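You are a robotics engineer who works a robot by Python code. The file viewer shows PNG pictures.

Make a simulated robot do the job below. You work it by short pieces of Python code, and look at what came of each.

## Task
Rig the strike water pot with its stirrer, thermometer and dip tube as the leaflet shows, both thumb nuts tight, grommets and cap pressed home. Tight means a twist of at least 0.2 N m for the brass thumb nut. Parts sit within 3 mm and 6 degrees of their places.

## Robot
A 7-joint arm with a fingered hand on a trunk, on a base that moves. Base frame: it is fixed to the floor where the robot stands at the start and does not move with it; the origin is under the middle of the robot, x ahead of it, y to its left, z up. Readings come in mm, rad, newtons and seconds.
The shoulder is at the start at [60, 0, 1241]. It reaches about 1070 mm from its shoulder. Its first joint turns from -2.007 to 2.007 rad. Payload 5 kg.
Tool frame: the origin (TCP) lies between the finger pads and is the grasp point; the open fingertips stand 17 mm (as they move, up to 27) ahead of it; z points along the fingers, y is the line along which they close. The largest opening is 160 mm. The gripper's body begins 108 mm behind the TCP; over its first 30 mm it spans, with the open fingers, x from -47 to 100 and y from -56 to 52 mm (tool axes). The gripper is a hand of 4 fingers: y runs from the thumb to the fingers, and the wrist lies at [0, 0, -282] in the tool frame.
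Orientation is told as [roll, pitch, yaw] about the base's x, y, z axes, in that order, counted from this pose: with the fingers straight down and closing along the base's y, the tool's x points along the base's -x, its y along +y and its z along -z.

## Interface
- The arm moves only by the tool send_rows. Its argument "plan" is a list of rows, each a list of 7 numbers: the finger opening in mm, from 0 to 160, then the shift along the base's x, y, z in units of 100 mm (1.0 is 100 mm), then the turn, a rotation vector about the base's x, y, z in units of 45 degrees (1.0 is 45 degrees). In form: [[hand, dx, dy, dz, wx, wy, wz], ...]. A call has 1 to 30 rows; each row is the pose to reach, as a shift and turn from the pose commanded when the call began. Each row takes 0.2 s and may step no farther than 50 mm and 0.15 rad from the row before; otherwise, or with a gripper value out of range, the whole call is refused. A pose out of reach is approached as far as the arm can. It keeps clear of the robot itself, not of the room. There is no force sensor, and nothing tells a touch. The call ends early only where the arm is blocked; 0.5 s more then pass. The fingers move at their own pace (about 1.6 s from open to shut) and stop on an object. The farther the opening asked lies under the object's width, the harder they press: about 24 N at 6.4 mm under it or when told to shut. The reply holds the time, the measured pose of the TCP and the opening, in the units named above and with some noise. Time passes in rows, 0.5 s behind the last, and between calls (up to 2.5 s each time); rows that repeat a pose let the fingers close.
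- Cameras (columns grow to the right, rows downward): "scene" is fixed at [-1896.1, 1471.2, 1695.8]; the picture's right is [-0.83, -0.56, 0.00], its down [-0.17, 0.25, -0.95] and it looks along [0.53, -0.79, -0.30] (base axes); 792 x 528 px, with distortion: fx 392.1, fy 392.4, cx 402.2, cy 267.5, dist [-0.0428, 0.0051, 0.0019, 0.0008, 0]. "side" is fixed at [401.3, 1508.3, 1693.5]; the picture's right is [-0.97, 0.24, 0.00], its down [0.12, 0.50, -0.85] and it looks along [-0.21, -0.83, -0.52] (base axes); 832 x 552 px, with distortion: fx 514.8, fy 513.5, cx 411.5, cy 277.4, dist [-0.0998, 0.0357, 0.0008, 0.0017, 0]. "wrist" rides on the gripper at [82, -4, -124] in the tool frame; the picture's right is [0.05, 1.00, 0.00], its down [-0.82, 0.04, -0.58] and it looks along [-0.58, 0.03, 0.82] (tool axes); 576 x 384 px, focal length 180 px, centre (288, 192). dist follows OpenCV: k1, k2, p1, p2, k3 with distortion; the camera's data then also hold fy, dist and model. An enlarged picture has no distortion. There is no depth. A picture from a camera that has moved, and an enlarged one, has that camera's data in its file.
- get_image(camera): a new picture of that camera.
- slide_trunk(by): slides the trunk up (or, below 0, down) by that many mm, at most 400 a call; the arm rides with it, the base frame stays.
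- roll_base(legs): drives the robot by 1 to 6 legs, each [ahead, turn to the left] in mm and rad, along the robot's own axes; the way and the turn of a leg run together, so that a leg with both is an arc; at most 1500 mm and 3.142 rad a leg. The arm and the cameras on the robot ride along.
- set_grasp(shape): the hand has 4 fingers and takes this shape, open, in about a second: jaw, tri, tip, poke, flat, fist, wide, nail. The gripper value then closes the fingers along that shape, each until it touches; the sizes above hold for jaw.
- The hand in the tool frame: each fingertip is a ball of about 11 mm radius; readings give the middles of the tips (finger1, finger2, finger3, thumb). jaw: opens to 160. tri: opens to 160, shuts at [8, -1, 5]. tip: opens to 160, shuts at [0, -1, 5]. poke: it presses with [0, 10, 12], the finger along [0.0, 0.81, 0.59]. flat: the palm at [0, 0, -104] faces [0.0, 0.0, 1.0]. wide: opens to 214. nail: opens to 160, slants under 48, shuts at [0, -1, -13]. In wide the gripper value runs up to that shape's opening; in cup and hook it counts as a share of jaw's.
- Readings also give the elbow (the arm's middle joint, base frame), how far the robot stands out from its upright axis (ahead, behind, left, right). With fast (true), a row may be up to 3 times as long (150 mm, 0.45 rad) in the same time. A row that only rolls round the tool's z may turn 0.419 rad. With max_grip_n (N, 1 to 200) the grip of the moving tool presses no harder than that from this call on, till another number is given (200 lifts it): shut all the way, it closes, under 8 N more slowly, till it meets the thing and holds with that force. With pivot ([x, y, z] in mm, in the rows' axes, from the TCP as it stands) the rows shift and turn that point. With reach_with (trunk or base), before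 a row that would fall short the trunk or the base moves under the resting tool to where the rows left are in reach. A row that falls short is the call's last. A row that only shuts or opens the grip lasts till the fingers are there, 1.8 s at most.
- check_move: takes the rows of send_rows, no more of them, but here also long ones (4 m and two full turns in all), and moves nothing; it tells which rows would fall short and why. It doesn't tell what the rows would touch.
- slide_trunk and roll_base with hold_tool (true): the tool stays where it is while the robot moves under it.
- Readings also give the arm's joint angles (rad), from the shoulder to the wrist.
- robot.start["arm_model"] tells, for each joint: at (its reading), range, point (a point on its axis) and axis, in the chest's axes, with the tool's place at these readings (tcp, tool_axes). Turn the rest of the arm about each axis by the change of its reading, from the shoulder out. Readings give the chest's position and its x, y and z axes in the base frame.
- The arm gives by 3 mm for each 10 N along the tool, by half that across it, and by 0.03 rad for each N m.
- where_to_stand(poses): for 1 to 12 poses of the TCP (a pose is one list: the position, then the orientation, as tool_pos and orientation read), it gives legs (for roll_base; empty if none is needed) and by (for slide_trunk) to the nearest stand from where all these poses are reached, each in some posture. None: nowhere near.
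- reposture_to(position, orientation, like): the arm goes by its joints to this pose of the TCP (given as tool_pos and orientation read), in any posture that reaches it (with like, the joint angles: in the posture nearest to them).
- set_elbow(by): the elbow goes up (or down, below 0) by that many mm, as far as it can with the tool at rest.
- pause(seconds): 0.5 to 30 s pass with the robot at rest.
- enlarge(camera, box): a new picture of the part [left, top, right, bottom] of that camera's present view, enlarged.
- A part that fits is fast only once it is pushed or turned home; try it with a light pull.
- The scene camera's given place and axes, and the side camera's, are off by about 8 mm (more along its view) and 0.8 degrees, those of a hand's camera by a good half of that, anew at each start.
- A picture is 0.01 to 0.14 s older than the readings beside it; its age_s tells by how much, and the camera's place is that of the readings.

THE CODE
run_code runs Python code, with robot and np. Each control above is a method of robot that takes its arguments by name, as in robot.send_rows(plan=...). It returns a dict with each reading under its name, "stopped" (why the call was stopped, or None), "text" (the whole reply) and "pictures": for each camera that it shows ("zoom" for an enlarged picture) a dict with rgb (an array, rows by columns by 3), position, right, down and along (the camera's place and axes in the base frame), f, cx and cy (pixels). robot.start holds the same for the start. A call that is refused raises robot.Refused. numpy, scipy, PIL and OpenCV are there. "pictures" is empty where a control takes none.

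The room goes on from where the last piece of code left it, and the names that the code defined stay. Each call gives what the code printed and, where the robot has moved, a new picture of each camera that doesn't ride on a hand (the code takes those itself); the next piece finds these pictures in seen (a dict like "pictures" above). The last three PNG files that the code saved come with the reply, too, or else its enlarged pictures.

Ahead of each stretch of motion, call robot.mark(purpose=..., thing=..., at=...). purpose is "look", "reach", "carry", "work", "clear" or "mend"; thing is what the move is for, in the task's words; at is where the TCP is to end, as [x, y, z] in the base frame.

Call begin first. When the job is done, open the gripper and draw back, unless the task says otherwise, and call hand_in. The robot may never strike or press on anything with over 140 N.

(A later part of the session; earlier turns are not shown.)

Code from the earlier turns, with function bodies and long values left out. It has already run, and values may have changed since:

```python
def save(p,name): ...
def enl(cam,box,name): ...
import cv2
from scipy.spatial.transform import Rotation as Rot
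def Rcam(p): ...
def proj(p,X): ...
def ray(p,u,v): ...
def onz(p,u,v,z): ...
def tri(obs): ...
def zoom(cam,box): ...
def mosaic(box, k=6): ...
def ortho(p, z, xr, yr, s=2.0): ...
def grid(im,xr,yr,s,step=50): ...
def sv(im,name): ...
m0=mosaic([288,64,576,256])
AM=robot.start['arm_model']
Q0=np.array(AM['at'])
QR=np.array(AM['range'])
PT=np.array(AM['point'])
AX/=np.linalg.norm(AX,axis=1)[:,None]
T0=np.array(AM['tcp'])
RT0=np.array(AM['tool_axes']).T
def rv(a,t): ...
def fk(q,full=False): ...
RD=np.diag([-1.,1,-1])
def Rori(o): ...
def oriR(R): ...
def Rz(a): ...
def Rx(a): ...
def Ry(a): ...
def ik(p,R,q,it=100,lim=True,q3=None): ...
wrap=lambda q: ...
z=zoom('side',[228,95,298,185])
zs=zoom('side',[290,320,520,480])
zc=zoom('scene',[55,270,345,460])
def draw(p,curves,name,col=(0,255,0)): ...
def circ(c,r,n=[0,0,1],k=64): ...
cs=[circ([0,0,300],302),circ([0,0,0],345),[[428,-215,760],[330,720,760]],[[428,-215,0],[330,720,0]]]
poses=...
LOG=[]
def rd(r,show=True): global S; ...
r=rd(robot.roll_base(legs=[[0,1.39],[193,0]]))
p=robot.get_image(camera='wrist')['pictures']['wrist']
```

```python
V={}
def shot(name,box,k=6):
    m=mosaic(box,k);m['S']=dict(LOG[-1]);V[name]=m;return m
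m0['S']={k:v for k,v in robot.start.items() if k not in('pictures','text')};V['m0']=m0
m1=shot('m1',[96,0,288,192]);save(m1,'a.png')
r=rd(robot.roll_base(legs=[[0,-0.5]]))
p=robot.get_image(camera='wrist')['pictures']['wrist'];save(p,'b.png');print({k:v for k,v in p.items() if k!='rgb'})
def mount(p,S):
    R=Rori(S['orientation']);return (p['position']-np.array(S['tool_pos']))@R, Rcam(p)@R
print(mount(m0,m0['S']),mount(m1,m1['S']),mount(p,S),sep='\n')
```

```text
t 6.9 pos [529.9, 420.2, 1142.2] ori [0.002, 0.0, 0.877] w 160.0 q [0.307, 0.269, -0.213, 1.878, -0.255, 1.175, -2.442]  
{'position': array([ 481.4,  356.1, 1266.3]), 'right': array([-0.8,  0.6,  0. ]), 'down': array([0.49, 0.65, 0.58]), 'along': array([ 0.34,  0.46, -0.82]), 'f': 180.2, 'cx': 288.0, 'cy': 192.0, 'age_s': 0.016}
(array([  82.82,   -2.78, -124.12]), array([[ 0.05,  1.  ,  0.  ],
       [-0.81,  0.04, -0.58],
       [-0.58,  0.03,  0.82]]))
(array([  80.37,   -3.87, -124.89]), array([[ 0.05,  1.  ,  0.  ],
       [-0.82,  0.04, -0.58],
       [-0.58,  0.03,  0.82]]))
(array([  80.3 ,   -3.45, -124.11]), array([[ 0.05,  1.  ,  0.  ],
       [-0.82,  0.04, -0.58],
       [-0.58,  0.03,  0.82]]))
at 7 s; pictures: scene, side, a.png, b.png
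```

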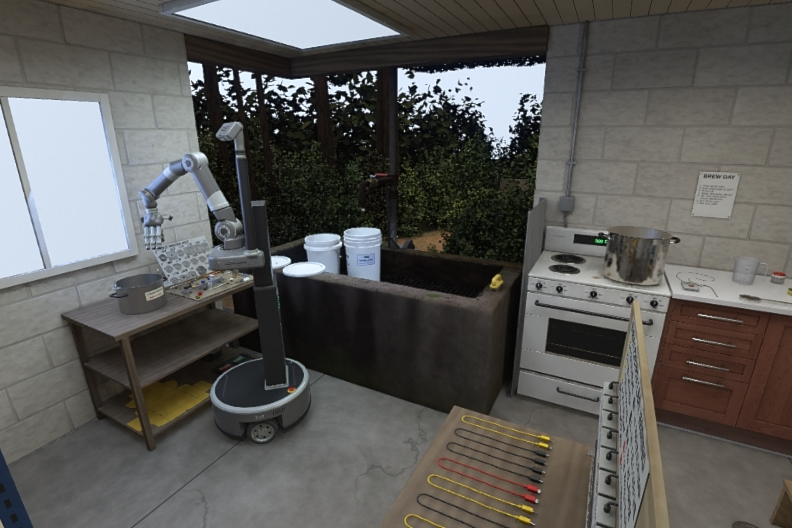

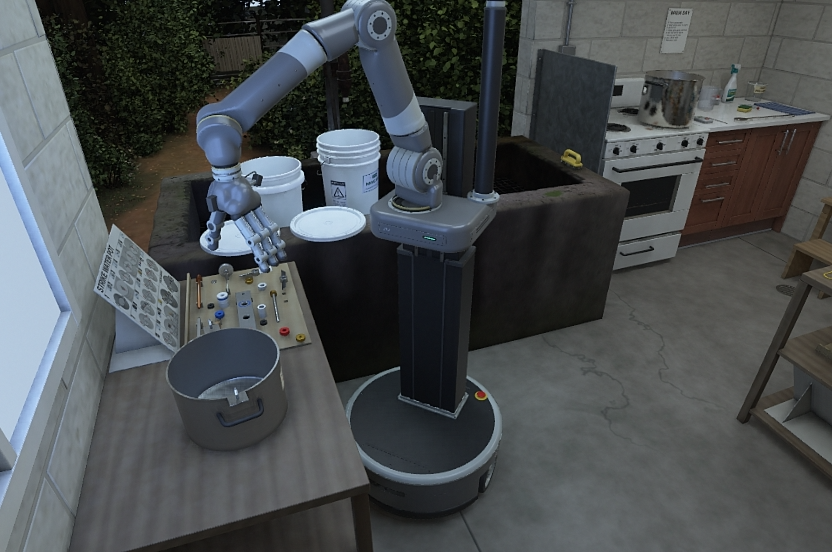

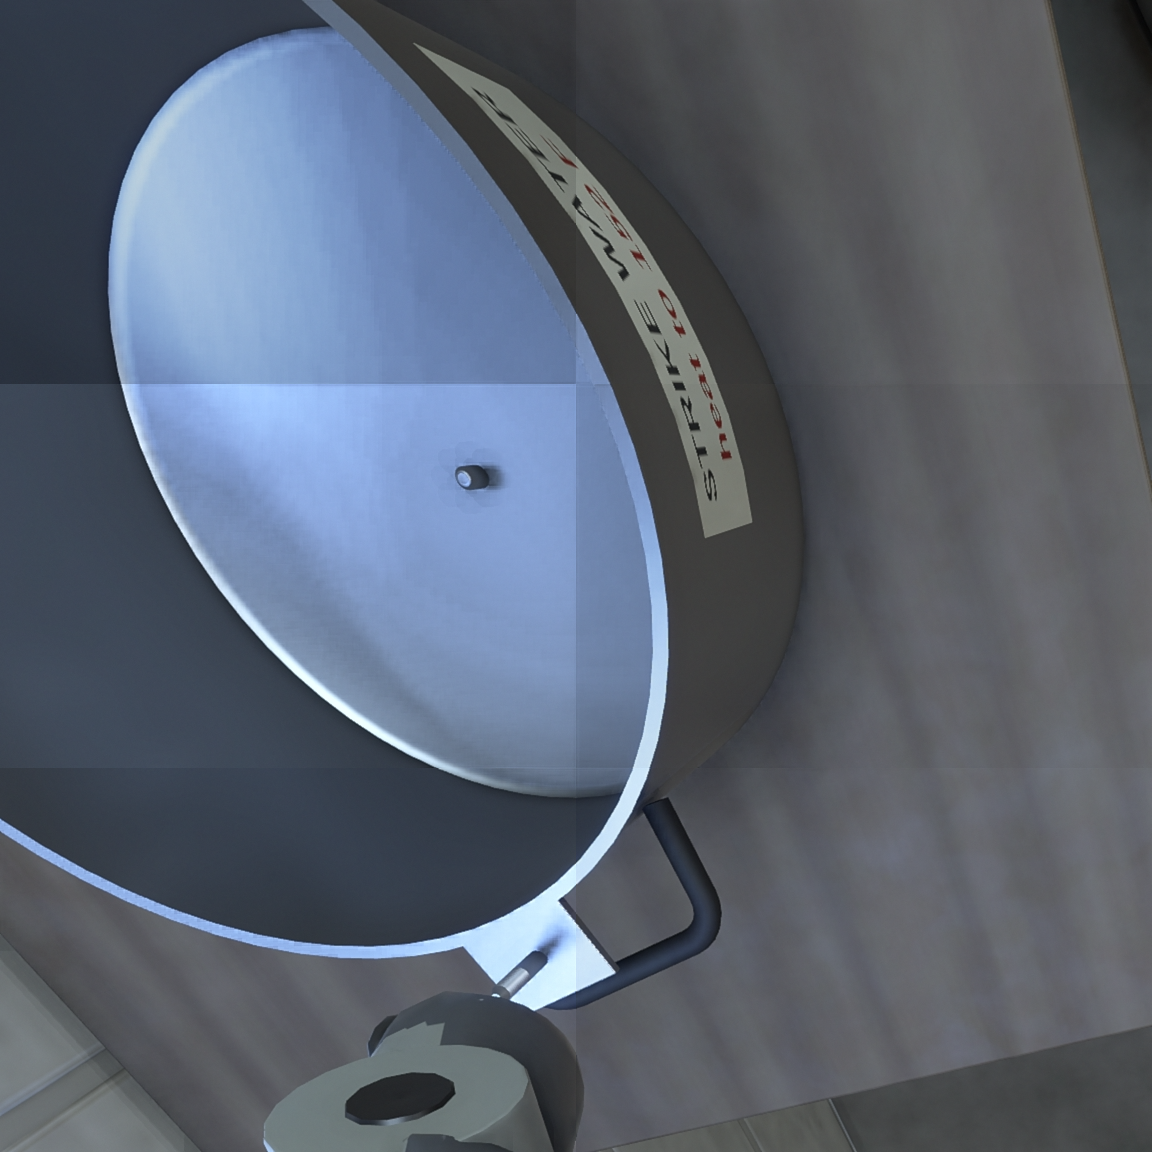

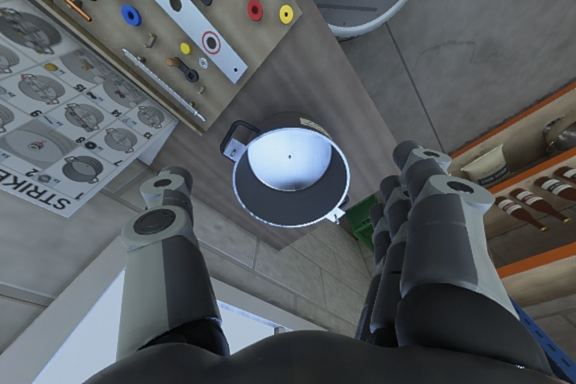

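```python
m2=shot('m2',[0,0,384,256])
for i in range(5):
    r=rd(robot.pause(seconds=0.5),False)
    p=robot.get_image(camera='wrist')['pictures']['wrist']
    print(r['tool_pos'],r['orientation'],r['robot x, y, heading'],r['chest position'],p['position'].tolist(),p['right'].tolist(),p['along'].tolist())
# rectified leaflet
sv(np.ascontiguousarray(np.rot90(m2['rgb'][200:1350,0:1150],2)),'a.png')
sv(m2['rgb'][650:1400,1250:2150],'b.png')
```

```text
[529.8, 420.5, 1142.3] [0.002, 0.0, 0.877] [33.5, 188.0, 0.877] [36.2, 189.5, 1241.2] [481.4, 356.3, 1266.3] [-0.8019, 0.5976, 0.0003] [0.3445, 0.4626, -0.8169]
[529.8, 420.5, 1142.2] [0.002, 0.0, 0.877] [33.5, 188.0, 0.877] [36.2, 189.5, 1241.2] [481.4, 356.3, 1266.3] [-0.8018, 0.5976, 0.0004] [0.3444, 0.4626, -0.8169]
[529.8, 420.4, 1142.2] [0.002, 0.0, 0.877] [33.5, 188.0, 0.877] [36.2, 189.5, 1241.2] [481.4, 356.3, 1266.3] [-0.8017, 0.5977, 0.0004] [0.3445, 0.4626, -0.8169]
[529.8, 420.4, 1142.2] [0.002, 0.0, 0.877] [33.5, 188.0, 0.877] [36.2, 189.5, 1241.2] [481.4, 356.2, 1266.3] [-0.8017, 0.5978, 0.0004] [0.3445, 0.4626, -0.8169]
[529.8, 420.4, 1142.2] [0.002, 0.0, 0.877] [33.5, 188.0, 0.877] [36.2, 189.5, 1241.2] [481.4, 356.3, 1266.3] [-0.8017, 0.5977, 0.0004] [0.3445, 0.4626, -0.8169]
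at 9 s; pictures: scene, side, a.png, b.png
```

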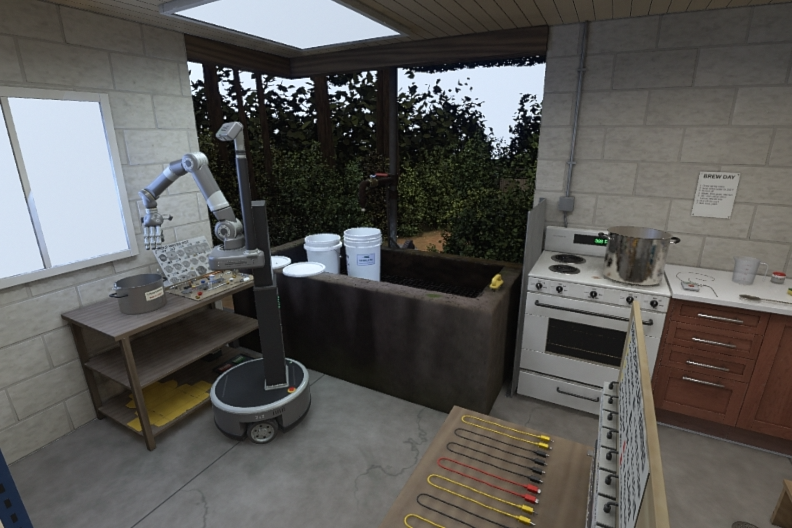

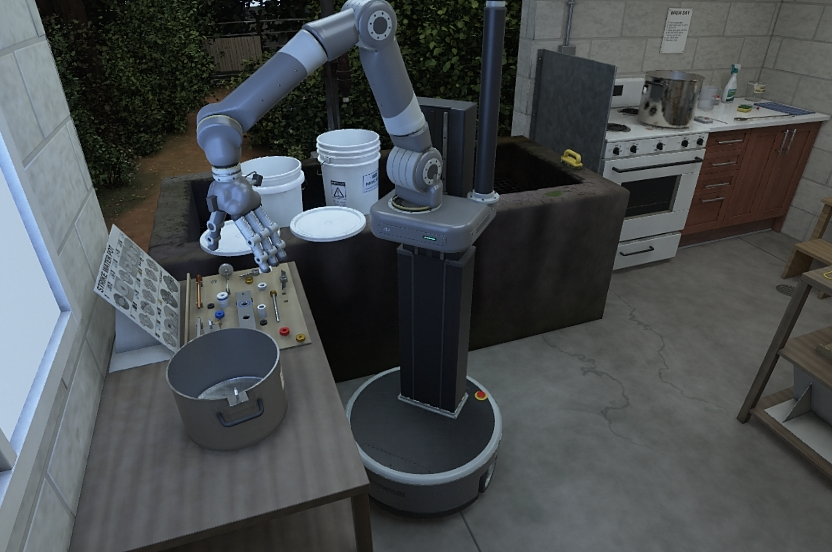

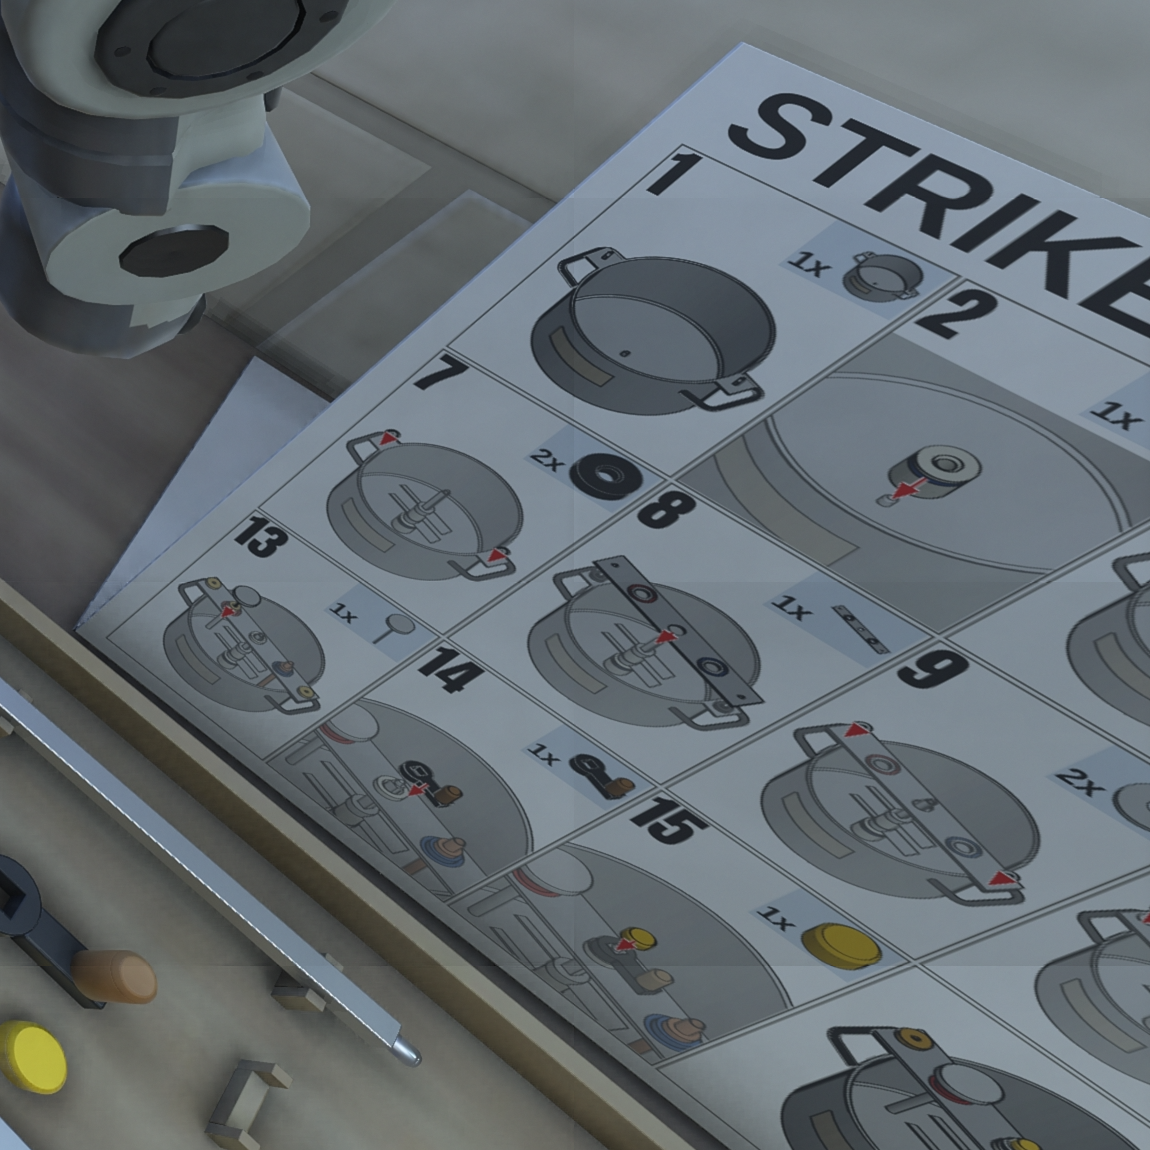

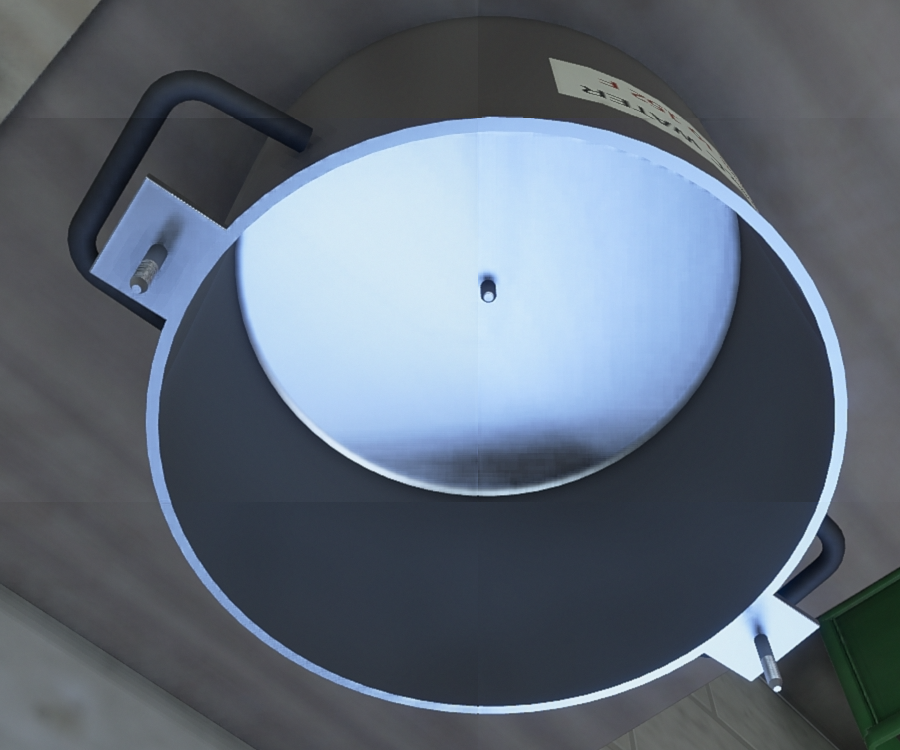

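```python
r=rd(robot.roll_base(legs=[[0,-0.6]]));print(r['robot x, y, heading'],r['chest position'])
m3=shot('m3',[96,0,480,320])
sv(grid(ortho(m3,770,(400,820),(-200,360)),(400,820),(-200,360),2),'a.png')
sv(cv2.resize(np.ascontiguousarray(np.rot90(m3['rgb'],2)),None,fx=0.5,fy=0.5,interpolation=cv2.INTER_AREA),'b.png')
print(mount(m3,m3['S'])[0])
```

```text
t 11.6 pos [573.1, 99.5, 1142.2] ori [-0.001, 0.001, 0.276] w 160.0 q [0.307, 0.271, -0.211, 1.878, -0.253, 1.173, -2.44]  
[41.3, 187.6, 0.278] [36.2, 189.6, 1241.2]
[  80.94   -2.91 -123.82]
at 12 s; pictures: scene, side, a.png, b.png
```

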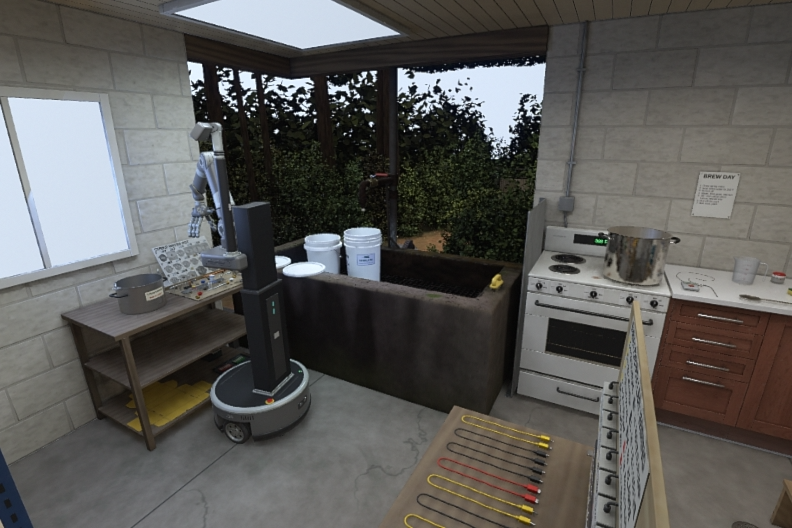

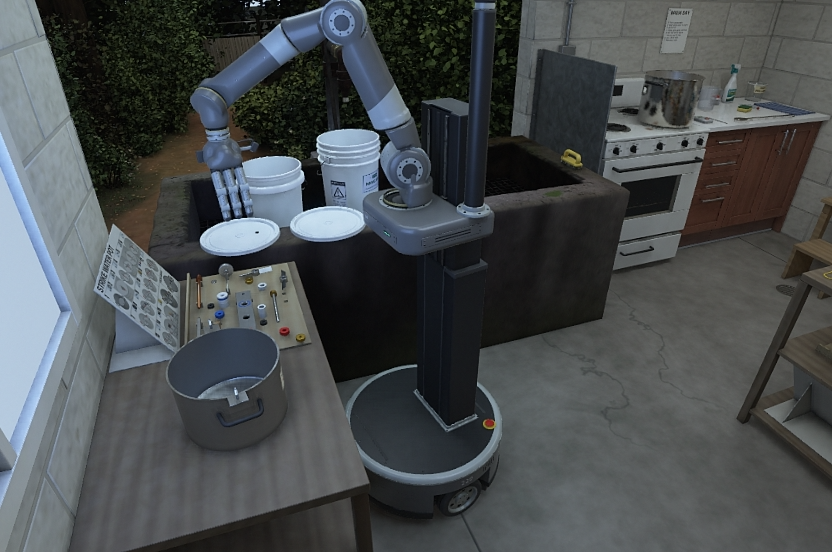

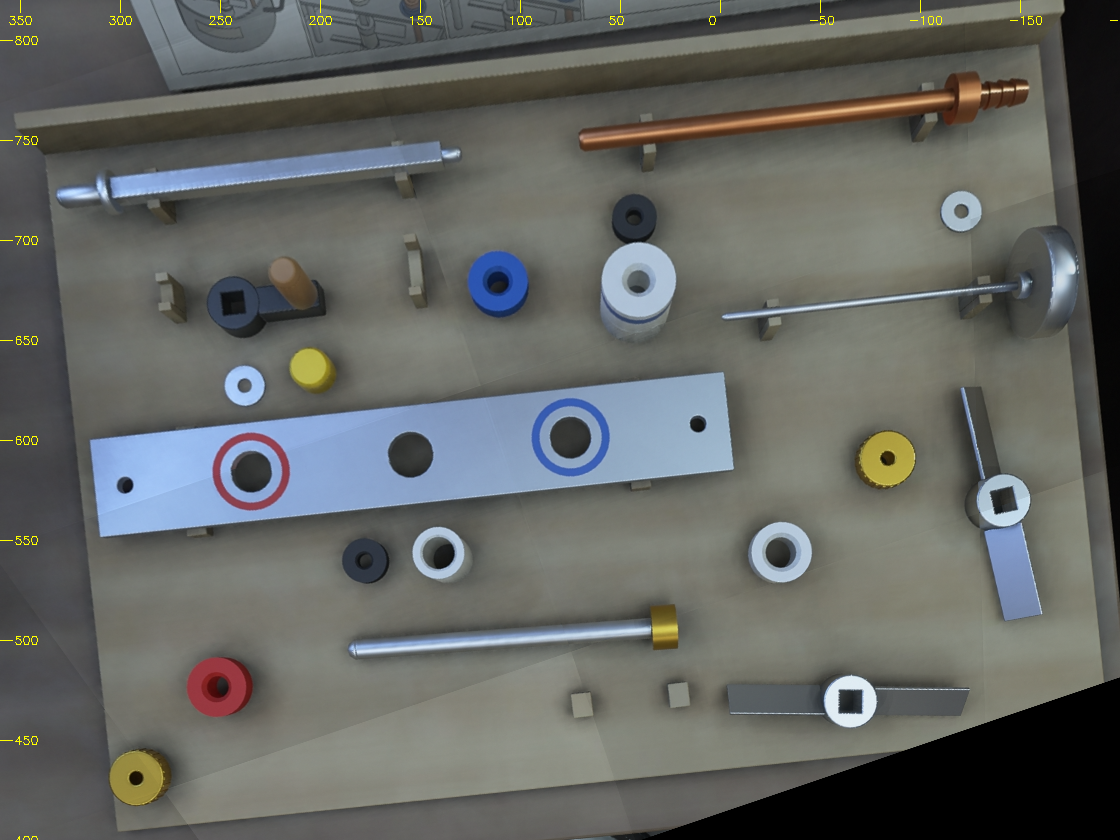

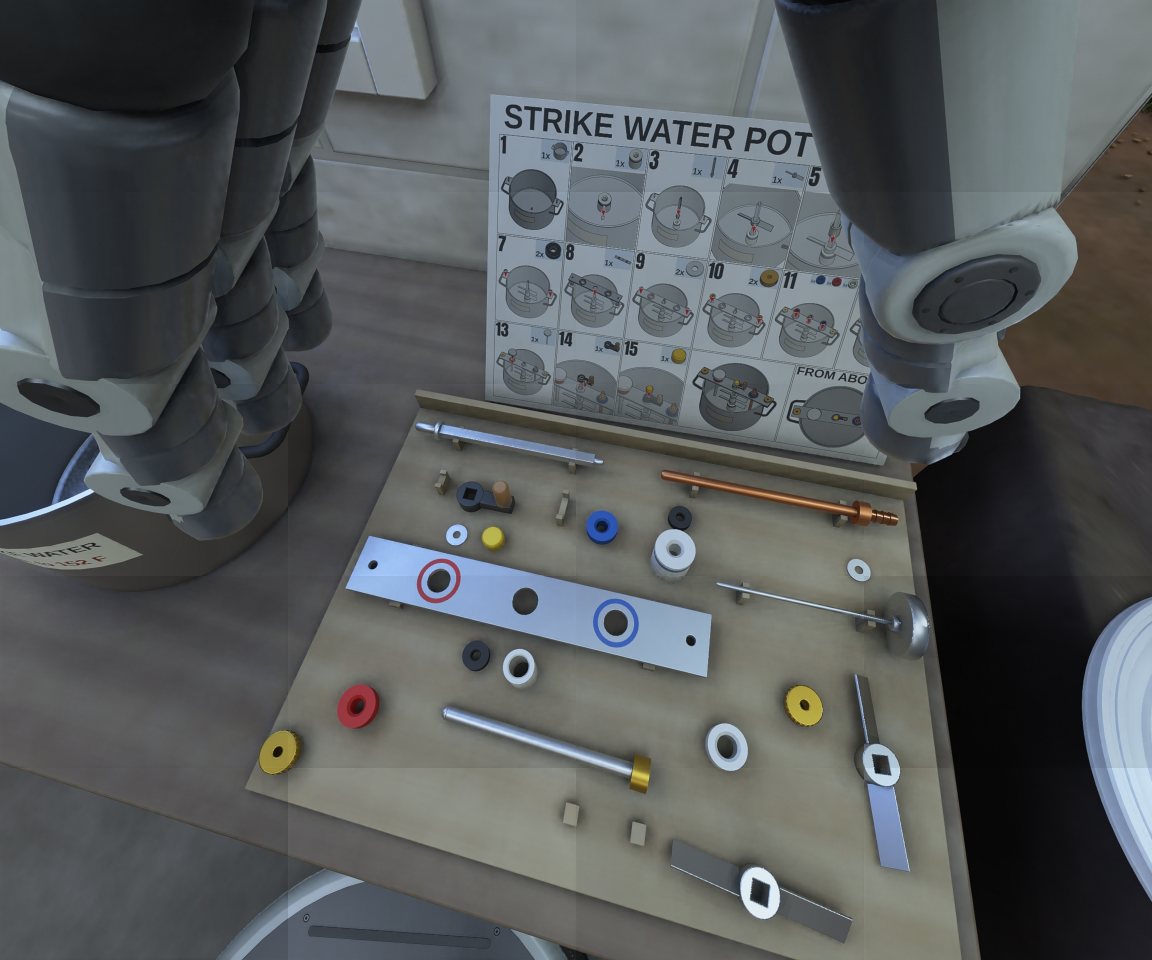

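```python
sv(grid(ortho(m2,770,(400,820),(-200,360)),(400,820),(-200,360),2),'a.png')
# leaflet rectification from m3 (corners in the rotated half-size view)
H3,W3=m3['rgb'].shape[:2]
def un(u,v): return [W3-2*u,H3-2*v]
src=np.float32([un(499,134),un(714,156),un(683,431),un(491,398)])
dst=np.float32([[20,20],[740,20],[740,920],[20,920]])
Hh=cv2.getPerspectiveTransform(src,dst)
sv(cv2.warpPerspective(m3['rgb'],Hh,(1480,950),flags=cv2.INTER_CUBIC),'b.png')
im=np.ascontiguousarray(np.rot90(m0['rgb'],2))
```

```text
at 12 s; pictures: a.png, b.png
```

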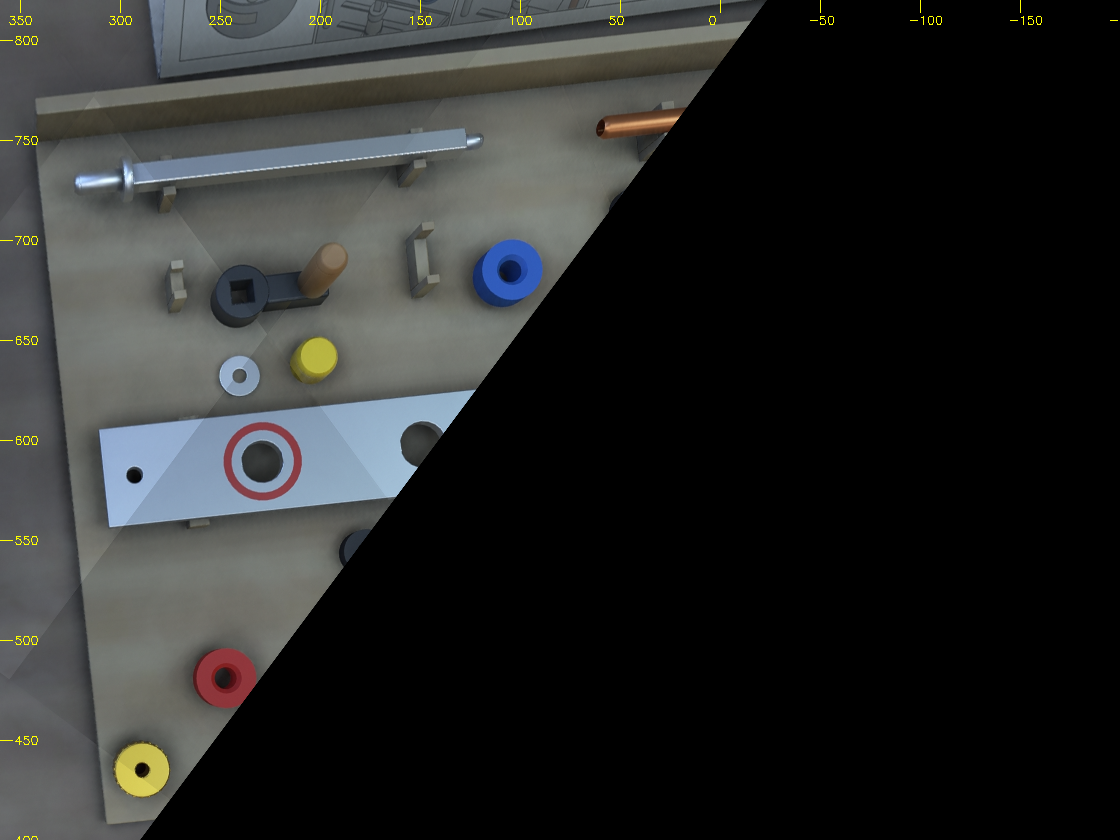

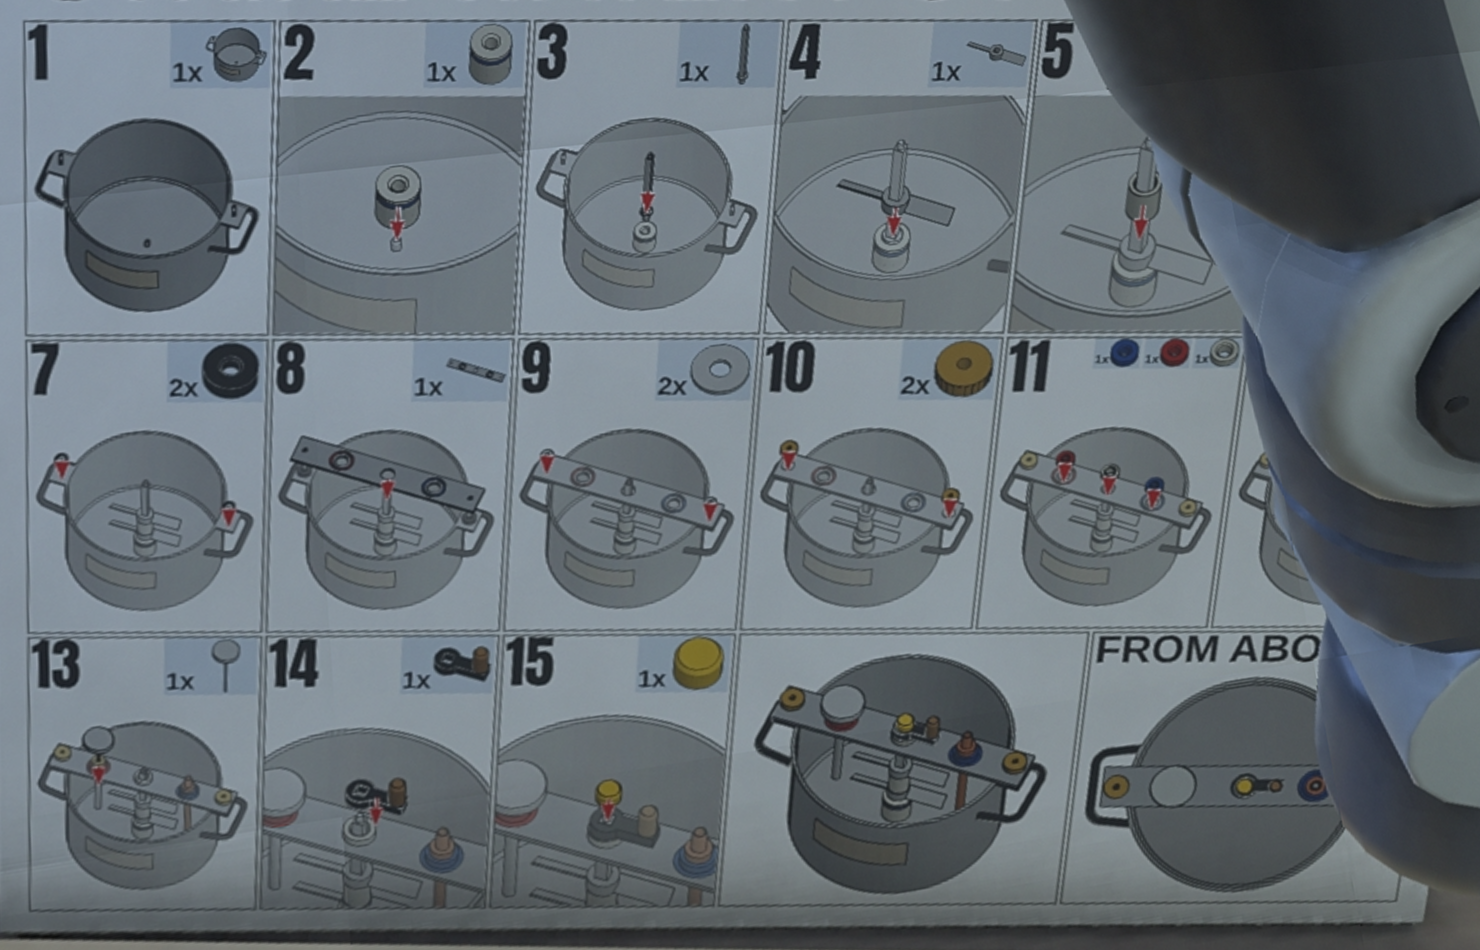

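```python
from scipy.optimize import least_squares
from scipy.ndimage import map_coordinates, gaussian_filter
def oinv(p,j,i,xr,yr,z=770,s=2): return proj(p,[xr[1]-(i+.5)/s,yr[1]-(j+.5)/s,z])
o0=dict(hl=(153,483),rr=(277,469),hr=(717,422),c1=(120,439),c2=(129,534),c3=(744,371),c4=(754,468),nutN=(167,775),gred=(245,684),nutF=(908,457),washR=(996,215),gwh=(801,549),spacer=(434,543),bear=(626,270),padA=(870,698),padB=(1020,496),bc=(167,833),rubR=(666,218),rubL=(399,562))
o3=dict(hl=(125,485),rr=(251,471),hr=(698,424),c1=(91,440),c2=(100,537),c3=(723,373),c4=(733,469),nutN=(136,778),gred=(217,686),nutF=(888,458),washR=(961,211),washL=(245,385),gwh=(781,551),spacer=(438,553),bear=(639,280),padA=(850,701),padB=(1004,500),bc=(118,830),gblue=(498,281),cap=(310,368),crank=(233,302),rubR=(634,216),rubL=(365,560))
o2=dict(hl=(134,475),rr=(262,461),c1=(100,430),c2=(109,526),nutN=(142,769),gred=(226,678),washL=(239,376),gblue=(512,269),cap=(319,356),crank=(242,291),bc=(107,823))
OBS=[]
for k,v in o0.items(): OBS.append(('m0',k,oinv(m0,*v,(380,820),(-220,380))))
for k,v in o3.items(): OBS.append(('m3',k,oinv(m3,*v,(400,820),(-200,360))))
for k,v in o2.items(): OBS.append(('m2',k,oinv(m2,*v,(400,820),(-200,360))))
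for k,v in dict(pin=(464,478),t1=(616,968),t2=(559,899),t3=(464,947),studL=(497,995),lab1=(414,43),lab2=(705,537)).items(): OBS.append(('m1',k,np.array(v)+.5))
for k,v in dict(pin=(488,297),t1=(819,626),t2=(774,595),t3=(704,654),studL=(777,689)).items(): OBS.append(('m2',k,np.array(v)+[1250.5,650.5]))
def cor(p,d):
    q=dict(p);R=Rcam(p);q['position']=p['position']+np.array(d[:3])@R
    R2=Rot.from_rotvec(np.array(d[3:6])/1000).as_matrix().T@R
    q['right'],q['down'],q['along']=R2
    if len(d)>6:q['f']=p['f']*(1+d[6]/1000)
    return q
def ba(OBS,sig_t=0.3,sig_r=0.3,sigpx=1.0,show=True):
    cnt={}
    for v,k,uv in OBS: cnt[k]=cnt.get(k,0)+1
    O=[o for o in OBS if cnt[o[1]]>1];ks=sorted({o[1] for o in O});vs=sorted({o[0] for o in O})
    X0=[tri([(V[v],*uv) for v,kk,uv in O if kk==k])[0] for k in ks]
    def un(x): return x[:7],x[7:7+6*len(vs)].reshape(-1,6),x[7+6*len(vs):].reshape(-1,3)
    def res(x):
        d,e,X=un(x);C={v:cor(cor(V[v],d),e[i]) for i,v in enumerate(vs)}
        r=[(proj(C[v],X[ks.index(k)])-uv)/sigpx for v,k,uv in O]
        return np.r_[np.ravel(r),d[:3]/4,d[3:6]/8,d[6]/3,(e[:,:3]/sig_t).ravel(),(e[:,3:]/sig_r).ravel()]
    s=least_squares(res,np.r_[np.zeros(7+6*len(vs)),np.ravel(X0)],loss='soft_l1',f_scale=2)
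    d,e,X=un(s.x);cov=np.linalg.inv(s.jac.T@s.jac)
    if show: print('mount',d,'sd',np.sqrt(np.diag(cov))[:7],'rms',np.sqrt(np.mean(s.fun[:2*len(O)]**2)));print(dict(zip(vs,e.round(2).tolist())))
    return d,dict(zip(ks,X)),dict(zip(vs,e))
D,PTS,E=ba(OBS)
for k,v in PTS.items():print(k,v)
```

```text
mount [ 4.45 -2.06 -1.53 -1.2   6.85  2.93  1.12] sd [2.03 3.22 3.69 4.95 2.51 2.69 2.97] rms 0.3551162363319359
{'m0': [-0.05, -0.01, -0.08, 0.02, 0.07, -0.12], 'm1': [-0.17, 0.22, -0.03, -0.08, -0.07, -0.06], 'm2': [0.2, -0.67, -0.07, 0.22, 0.07, 0.05], 'm3': [0.04, 0.26, 0.17, -0.16, -0.07, 0.14]}
bc [400.11 309.09 769.02]
bear [660.05  50.46 812.16]
c1 [592.57 314.5  785.77]
c2 [546.03 310.09 785.68]
c3 [624.6    8.35 787.14]
c4 [578.12   3.53 786.86]
cap [628.38 208.61 784.16]
crank [659.91 245.95 784.53]
gblue [669.42 116.94 786.7 ]
gred [473.08 253.25 785.33]
gwh [538.63 -19.58 787.28]
hl [570.87 298.02 785.84]
hr [599.51  20.59 788.73]
nutF [583.52 -71.14 786.44]
nutN [428.51 293.54 783.41]
padA [466.47 -53.03 786.83]
padB [ 563.23 -126.    788.97]
pin [601.43 540.46 779.05]
rr [577.48 236.51 786.52]
rubL [534.62 182.72 779.61]
rubR [703.63  50.9  779.34]
spacer [535.81 142.85 807.34]
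studL [561.99 673.53 962.21]
t1 [539.28 682.07 932.48]
t2 [546.51 655.72 933.24]
t3 [585.34 667.29 932.95]
washL [622.82 244.36 771.67]
washR [ 707.87 -110.69  774.32]
at 12 s; pictures: none, as the robot has not moved
```

```python
from scipy.spatial.transform import Slerp
RM=Rot.from_matrix([mount(V[k],V[k]['S'])[1] for k in V]).mean().as_matrix()
PM=np.array([81.6,-3.8,-124.2])
def toolpose(p):
    R=Rcam(p).T@RM;R=Rot.from_matrix(R).as_matrix();return np.asarray(p['position'])-R@PM,R
def cam(): return robot.get_image(camera='wrist')['pictures']['wrist']
def now(): return toolpose(cam())
CMD={}
def sync():
    p,R=now();CMD.update(p=p,R=R,w=CMD.get('w',160))
def Rd(yaw): return Rz(yaw)@RD
def plan(wps,step=40,astep=0.12,ease=True,blend=0):
    # wps: list of (p,R,w); None keeps; straight pieces, corners rounded by blend mm
    P=[CMD['p']];Rs=[CMD['R']];W=[CMD['w']]
    for p,R,w in wps:
        P.append(P[-1] if p is None else np.array(p,float));Rs.append(Rs[-1] if R is None else R);W.append(W[-1] if w is None else w)
    P=np.array(P);rot=Rot.from_matrix(Rs)
    L=[max(np.linalg.norm(P[i+1]-P[i])/step,(rot[i+1]*rot[i].inv()).magnitude()/astep,1e-3) for i in range(len(P)-1)]
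    s=np.r_[0,np.cumsum(L)];T=s[-1];sl=Slerp(s,rot)
    if ease and T>2:
        n=int(np.ceil(T+1.6));v=np.minimum(1,np.minimum((np.arange(n)+1)/2.2,(n-np.arange(n))/2.6))
        while v.sum()<T: n+=1;v=np.minimum(1,np.minimum((np.arange(n)+1)/2.2,(n-np.arange(n))/2.6))
        u=np.cumsum(v)/v.sum()*T
    else:
        n=max(1,int(np.ceil(T-1e-6)));u=np.arange(1,n+1)/n*T
    out=[]
    for t in np.minimum(u,T):
        h=min(blend/step,t,T-t);ts=t+h*np.linspace(-1,1,9)
        p=np.array([np.interp(ts,s,P[:,k]).mean() for k in range(3)])
        out.append((p,sl(t).as_matrix(),float(np.interp(t,s,W))))
    return out
def rows_of(seq):
    return [[round(float(w),2)]+((p-CMD['p'])/100).round(5).tolist()+(Rot.from_matrix(R@CMD['R'].T).as_rotvec()/(np.pi/4)).round(5).tolist() for p,R,w in seq]
def run(seq,show=True,**kw):
    while seq:
        n=min(30,len(seq))
        while n>1 and max(Rot.from_matrix(R@CMD['R'].T).magnitude() for p,R,w in seq[:n])>2.9: n-=1
        part,seq=seq[:n],seq[n:]
        r=rd(robot.send_rows(plan=rows_of(part),**kw),show and not seq)
        CMD.update(p=part[-1][0],R=part[-1][1],w=part[-1][2])
        if r['stopped']:
            print('STOPPED',r['text']);sync();return r
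    if show:
        p,R=now();print(' cam-tool',p,'err',p-CMD['p'],'rot err mrad',Rot.from_matrix(R@CMD['R'].T).as_rotvec()*1000)
    return r
def go(wps,hold=0,step=40,astep=0.12,ease=True,blend=0,**kw):
    seq=plan(wps,step,astep,ease,blend);seq+=[seq[-1]]*hold
    return run(seq,**kw)
def chk(wps,**k):
    print(robot.check_move(plan=rows_of(plan(wps,**k))[:30])['text'])
robot.mark(purpose='reach',thing='bottom bearing',at=[660,50,808])
r=rd(robot.slide_trunk(by=-100));sync();print(CMD)
r=go([([660,50,900],Rd(30),70)]);print(r['fingertips'],r['elbow'],r['chest position'])
m=shot('m4',[96,0,480,320]);sv(cv2.resize(np.ascontiguousarray(np.rot90(m['rgb'],2)),None,fx=0.5,fy=0.5,interpolation=cv2.INTER_AREA),'b.png')
```

```text
t 13.4 pos [574.5, 100.6, 1042.6] ori [-0.001, 0.001, 0.276] w 160.0 q [0.307, 0.271, -0.213, 1.878, -0.255, 1.175, -2.442]  
{'p': array([ 574.51,  101.13, 1041.74]), 'R': array([[-0.96, -0.27, -0.  ],
       [-0.27,  0.96, -0.  ],
       [ 0.  ,  0.  , -1.  ]]), 'w': 160}
t 15.1 pos [657.5, 51.7, 901.8] ori [0.003, -0.002, 0.526] w 87.9 q [0.459, 0.667, -0.117, 1.658, -0.15, 0.958, -2.695]  
 cam-tool [657.23  50.88 900.44] err [-2.77  0.88  0.44] rot err mrad [ 1.3  -5.48  0.35]
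[[29.5, 49.1, 6.2], [0.1, 49.2, 5.4], [-29.8, 48.6, 5.8], [0.4, -61.3, 3.6]] [359.9, 151.3, 1420.4] [35.6, 188.8, 1141.5]
at 15 s; pictures: scene, side, b.png
```

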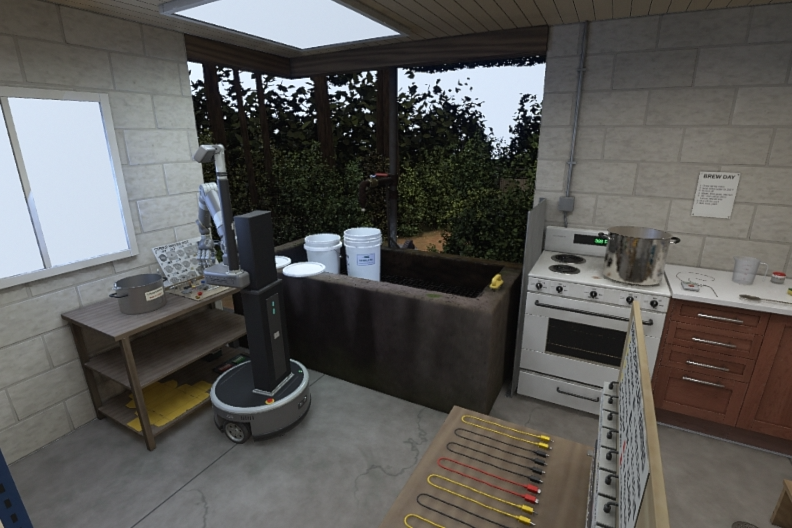

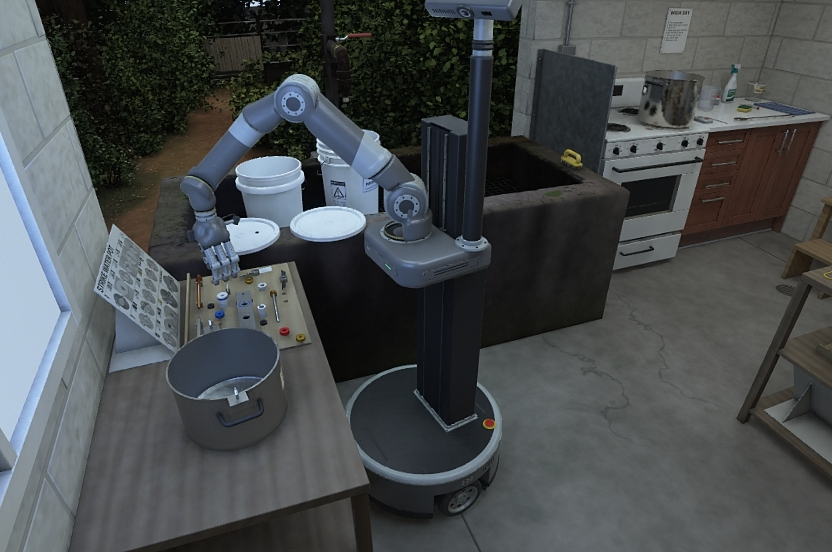

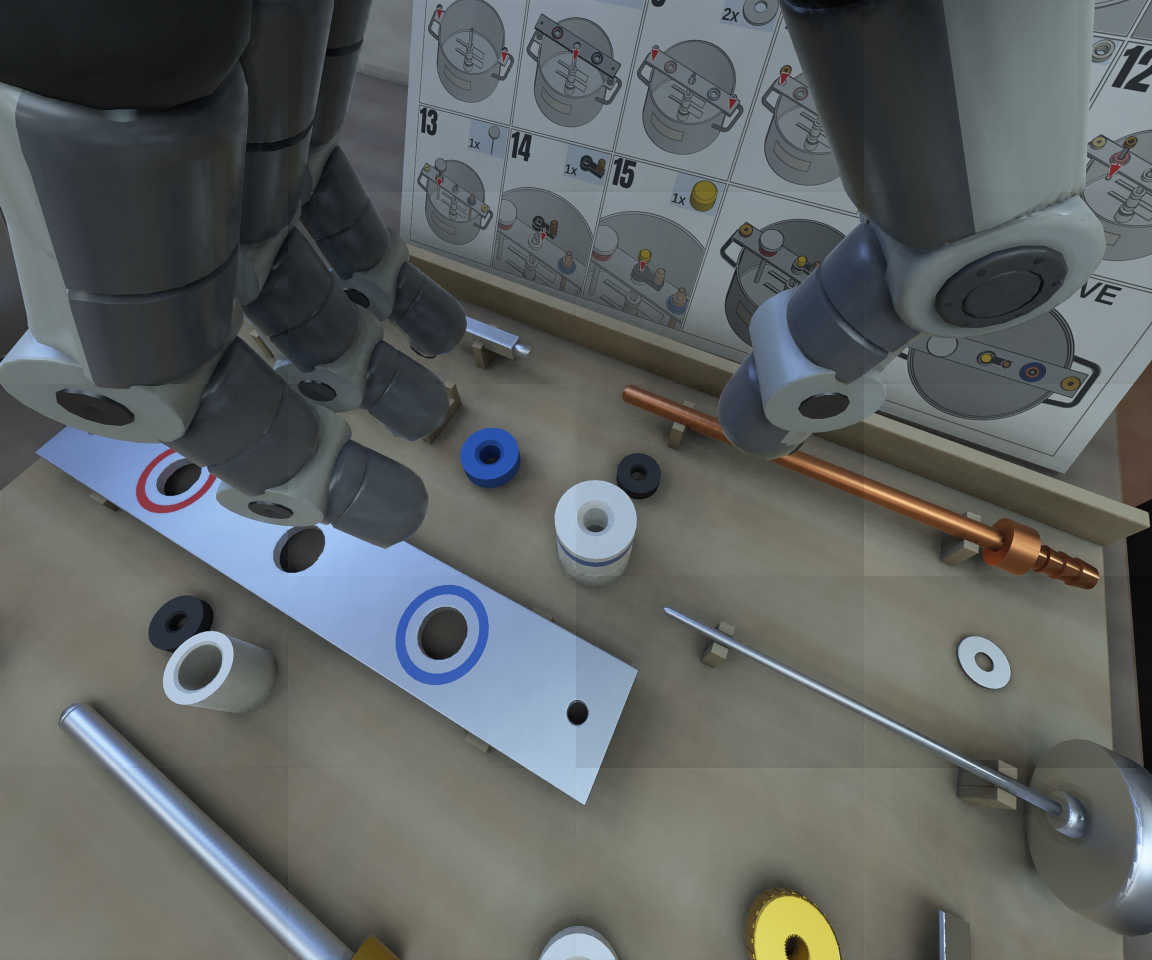

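```python
p,R=now();print(p,p-CMD['p'],Rot.from_matrix(R@CMD['R'].T).as_rotvec()*1000)
r=rd(robot.pause(seconds=0.5));print(r['fingertips'])
p,R=now();print(p,p-CMD['p'],Rot.from_matrix(R@CMD['R'].T).as_rotvec()*1000)
m4=shot('m4',[96,0,480,320])
def sm(p,sig=1.0):
    key='_sm%.1f'%sig
    if key not in p: p[key]=cv2.GaussianBlur(np.asarray(p['rgb']),(0,0),sig)
    return p[key]
def edges(p,uv,w=6,thr=3.0,sig=1.0,closed=True):
    # subpixel edge next to each curve point, along the normal
    im=sm(p,sig);t=np.roll(uv,-1,0)-np.roll(uv,1,0) if closed else np.gradient(uv,axis=0)
    n=np.stack([t[:,1],-t[:,0]],1);n/=np.linalg.norm(n,axis=1)[:,None]+1e-9
    s=np.arange(-w-1,w+1.01,0.5);pts=uv[:,None,:]+s[None,:,None]*n[:,None,:]-0.5
    tt=np.stack([-n[:,1],n[:,0]],1)
    pr=0
    for o in (-1.5,0,1.5):
        q=pts+o*tt[:,None,:]
        pr=pr+np.stack([map_coordinates(im[...,c],[q[...,1],q[...,0]],order=1,mode='nearest',output=np.float32) for c in range(3)],-1)/3
    g=np.linalg.norm(pr[:,4:]-pr[:,:-4],axis=-1)/2;ss=s[2:-2]
    gw=g*np.exp(-0.5*(ss/(w*0.9))**2)
    k=np.clip(gw.argmax(1),1,len(ss)-2);i=np.arange(len(uv))
    a,b,c=g[i,k-1],g[i,k],g[i,k+1];den=a-2*b+c;d=np.where(den<-1e-6,0.5*(a-c)/np.minimum(den,-1e-6),0).clip(-1,1)*0.5
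    H,W=im.shape[:2]
    ok=(b>thr)&(b>=a)&(b>=c)&(uv[:,0]>w+3)&(uv[:,0]<W-w-3)&(uv[:,1]>w+3)&(uv[:,1]<H-w-3)
    return uv+(ss[k]+d)[:,None]*n,n,ok
def fitc(p,c,r,n=[0,0,1],free='xyr',ws=(8,4,2.5),arc=None,thr=3.0,k=90,B=None):
    # fit a 3-D circle to image edges. free: subset of x,y,z,r ; arc(pts)->mask
    x=np.r_[np.array(c,float),r];idx=['xyzr'.index(a) for a in free]
    for w in ws:
        C=circ(x[:3],x[3],n,k)[:-1];e,nn,ok=edges(p,proj(p,C),w,thr)
        if arc is not None: ok&=arc(C-x[:3])
        if ok.sum()<8: return x,0,9
        def res(v):
            y=x.copy();y[idx]=v;return ((proj(p,circ(y[:3],y[3],n,k)[:-1])-e)*nn).sum(1)[ok]
        s=least_squares(res,x[idx],loss='cauchy',f_scale=max(0.6,w/5));x[idx]=s.x
    good=np.abs(s.fun)<1.2
    return x,good.sum()/k,np.sqrt(np.mean(s.fun[good]**2))
def crop(p,X,half,scale=1,curves=(),rot=True):
    u,v=proj(p,X);l=int(u-half);t=int(v-half)
    M=np.float32([[scale,0,-l*scale+(scale-1)/2],[0,scale,-t*scale+(scale-1)/2]]);n=int(2*half*scale)
    q=dict(position=p['position'],right=p['right'],down=p['down'],along=p['along'],f=p['f']*scale,cx=(p['cx']-l)*scale,cy=(p['cy']-t)*scale)
    q['rgb']=cv2.warpAffine(np.asarray(p['rgb']),M,(n,n),flags=cv2.INTER_CUBIC)
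    im=draw(q,curves,None)
    return np.ascontiguousarray(np.rot90(im,2)) if rot else im
def tile(ims,n=4):
    h,w=ims[0].shape[:2];ims=list(ims)+[np.zeros_like(ims[0])]*((-len(ims))%n)
    return np.vstack([np.hstack(ims[i:i+n]) for i in range(0,len(ims),n)])
H4,W4=m4['rgb'].shape[:2]
man={k:np.array([W4-2*u-1,H4-2*v-1.]) for k,(u,v) in dict(bear=(596,515),gblue=(490,453),rubR=(638,472),washR=(984,661),hr=(577,712),c3=(638,669),c4=(585,804),c2=(35,453),spacer=(199,666),rubL=(175,624)).items()}
OBS=[o for o in OBS if o[0]!='m4']+[('m4',k,v) for k,v in man.items()]
D,PTS,E=ba(OBS,sigpx=1.5)
RAD=dict(bear=17,gblue=15,gred=15,gwh=15,rubR=11,rubL=11,washR=10,washL=10,hr=4.2,hl=4.2,rr=19,spacer=12.5,padA=13,padB=13)
ims=[]
for v in ('m0','m2','m3','m4'):
    P=cor(cor(V[v],D),E[v])
    for k,r_ in RAD.items():
        if not any(o[0]==v and o[1]==k for o in OBS): continue
        x,fr,rms=fitc(P,PTS[k],r_,ws=(4,3,2));print(v,k,x,round(fr,2),round(rms,2))
        if fr>0.45: OBS=[o for o in OBS if not(o[0]==v and o[1]==k)]+[(v,k,proj(P,x[:3]))]
D,PTS,E=ba(OBS,sigpx=0.7)
```

```text
[657.38  50.86 900.26] [-2.62  0.86  0.26] [ 1.21 -5.86  0.25]
t 15.9 pos [657.5, 51.6, 901.9] ori [0.001, -0.003, 0.526] w 67.9 q [0.459, 0.665, -0.117, 1.662, -0.148, 0.955, -2.693]  
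[[30.1, 44.1, 5.3], [-0.5, 44.4, 5.8], [-30.4, 43.5, 6.2], [-0.5, -46.6, 3.3]]
[657.24  50.92 900.48] [-2.76  0.92  0.48] [ 0.92 -6.34  0.28]
mount [1.88 0.82 0.64 4.81 6.41 5.82 1.63] sd [1.79 2.84 3.48 2.23 1.97 2.17 2.29] rms 0.44327957286833575
{'m0': [-0.11, -0.23, -0.11, 0.11, 0.04, -0.26], 'm1': [-0.09, 0.12, -0.02, -0.04, -0.04, -0.03], 'm2': [0.15, -0.63, -0.07, 0.21, 0.05, 0.08], 'm3': [0.07, 0.4, 0.2, -0.2, 0.02, -0.0], 'm4': [-0.0, 0.21, 0.02, -0.06, -0.06, 0.22]}
m0 bear [662.51  48.67 809.2   16.97] 0.88 0.1
m0 gred [475.15 253.29 783.67  14.39] 0.94 0.09
m0 gwh [539.77 -21.22 785.33  14.5 ] 0.99 0.06
m0 rubR [705.88  49.35 776.03  10.91] 0.87 0.13
m0 rubL [536.74 181.32 777.65  10.88] 0.78 0.19
m0 washR [ 709.03 -113.03  771.89   10.  ] 0.87 0.14
m0 hr [601.37  18.42 786.05   3.86] 1.0 0.12
m0 hl [573.51 297.22 783.52   3.94] 0.87 0.18
m0 rr [579.74 235.57 784.27  18.67] 0.92 0.11
m0 spacer [538.09 141.66 804.91  12.03] 0.97 0.08
m0 padA [467.58 -54.52 785.45  12.82] 0.69 0.25
m0 padB [ 563.78 -128.28  787.05   12.87] 0.81 0.18
m2 gblue [671.69 115.04 784.71  14.52] 1.0 0.07
m2 gred [474.82 252.42 783.67  14.51] 0.76 0.09
m2 washL [625.3  242.94 769.23   9.98] 0.9 0.1
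m2 hl [573.32 296.97 783.52   3.97] 0.9 0.13
m2 rr [579.74 235.16 784.27  18.89] 0.99 0.08
m3 bear [662.69  48.71 809.2   17.05] 0.84 0.15
m3 gblue [671.26 115.39 784.71  14.46] 0.97 0.07
m3 gred [474.79 252.79 783.67  14.46] 0.98 0.07
m3 gwh [539.88 -21.67 785.33  14.54] 0.96 0.07
m3 rubR [705.85  48.76 776.03  10.95] 0.84 0.22
m3 rubL [536.63 181.17 777.65  11.51] 0.66 0.37
m3 washR [ 709.52 -113.16  771.89    9.84] 0.91 0.12
m3 washL [625.07 243.43 769.23   9.9 ] 1.0 0.07
m3 hr [601.69  18.77 786.05   3.93] 0.91 0.11
m3 hl [573.24 297.11 783.52   3.95] 0.86 0.11
m3 rr [579.57 235.35 784.27  18.77] 0.98 0.07
m3 spacer [538.09 141.56 804.91  12.03] 0.96 0.07
m3 padA [467.82 -54.85 785.45  12.66] 0.64 0.23
m3 padB [ 564.44 -127.7   787.05   12.59] 0.68 0.34
m4 bear [662.3   48.95 809.2   16.97] 0.9 0.18
m4 gblue [670.86 115.64 784.71  14.45] 0.98 0.09
m4 rubR [705.7   49.25 776.03  11.  ] 0.92 0.16
m4 rubL [536.83 181.1  777.65  10.85] 0.81 0.16
m4 washR [ 709.59 -113.07  771.89    9.88] 0.74 0.37
m4 hr [601.58  18.86 786.05   4.07] 0.8 0.2
m4 spacer [537.71 141.37 804.91  11.94] 0.89 0.13
mount [0.36 0.02 0.13 3.59 6.24 7.66 2.44] sd [1.53 2.76 3.44 1.73 1.81 2.04 2.02] rms 0.5419624817086041
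{'m0': [-0.21, -0.27, -0.21, 0.14, 0.15, -0.81], 'm1': [-0.09, 0.12, -0.01, -0.05, -0.04, -0.02], 'm2': [0.1, -0.91, -0.13, 0.25, 0.02, 0.07], 'm3': [0.14, 0.41, 0.33, -0.25, -0.01, 0.07], 'm4': [0.06, 0.34, 0.06, -0.08, -0.1, 0.48]}
at 16 s; pictures: scene, side, 140_zoom.png, 141_zoom.png, 142_zoom.png
```

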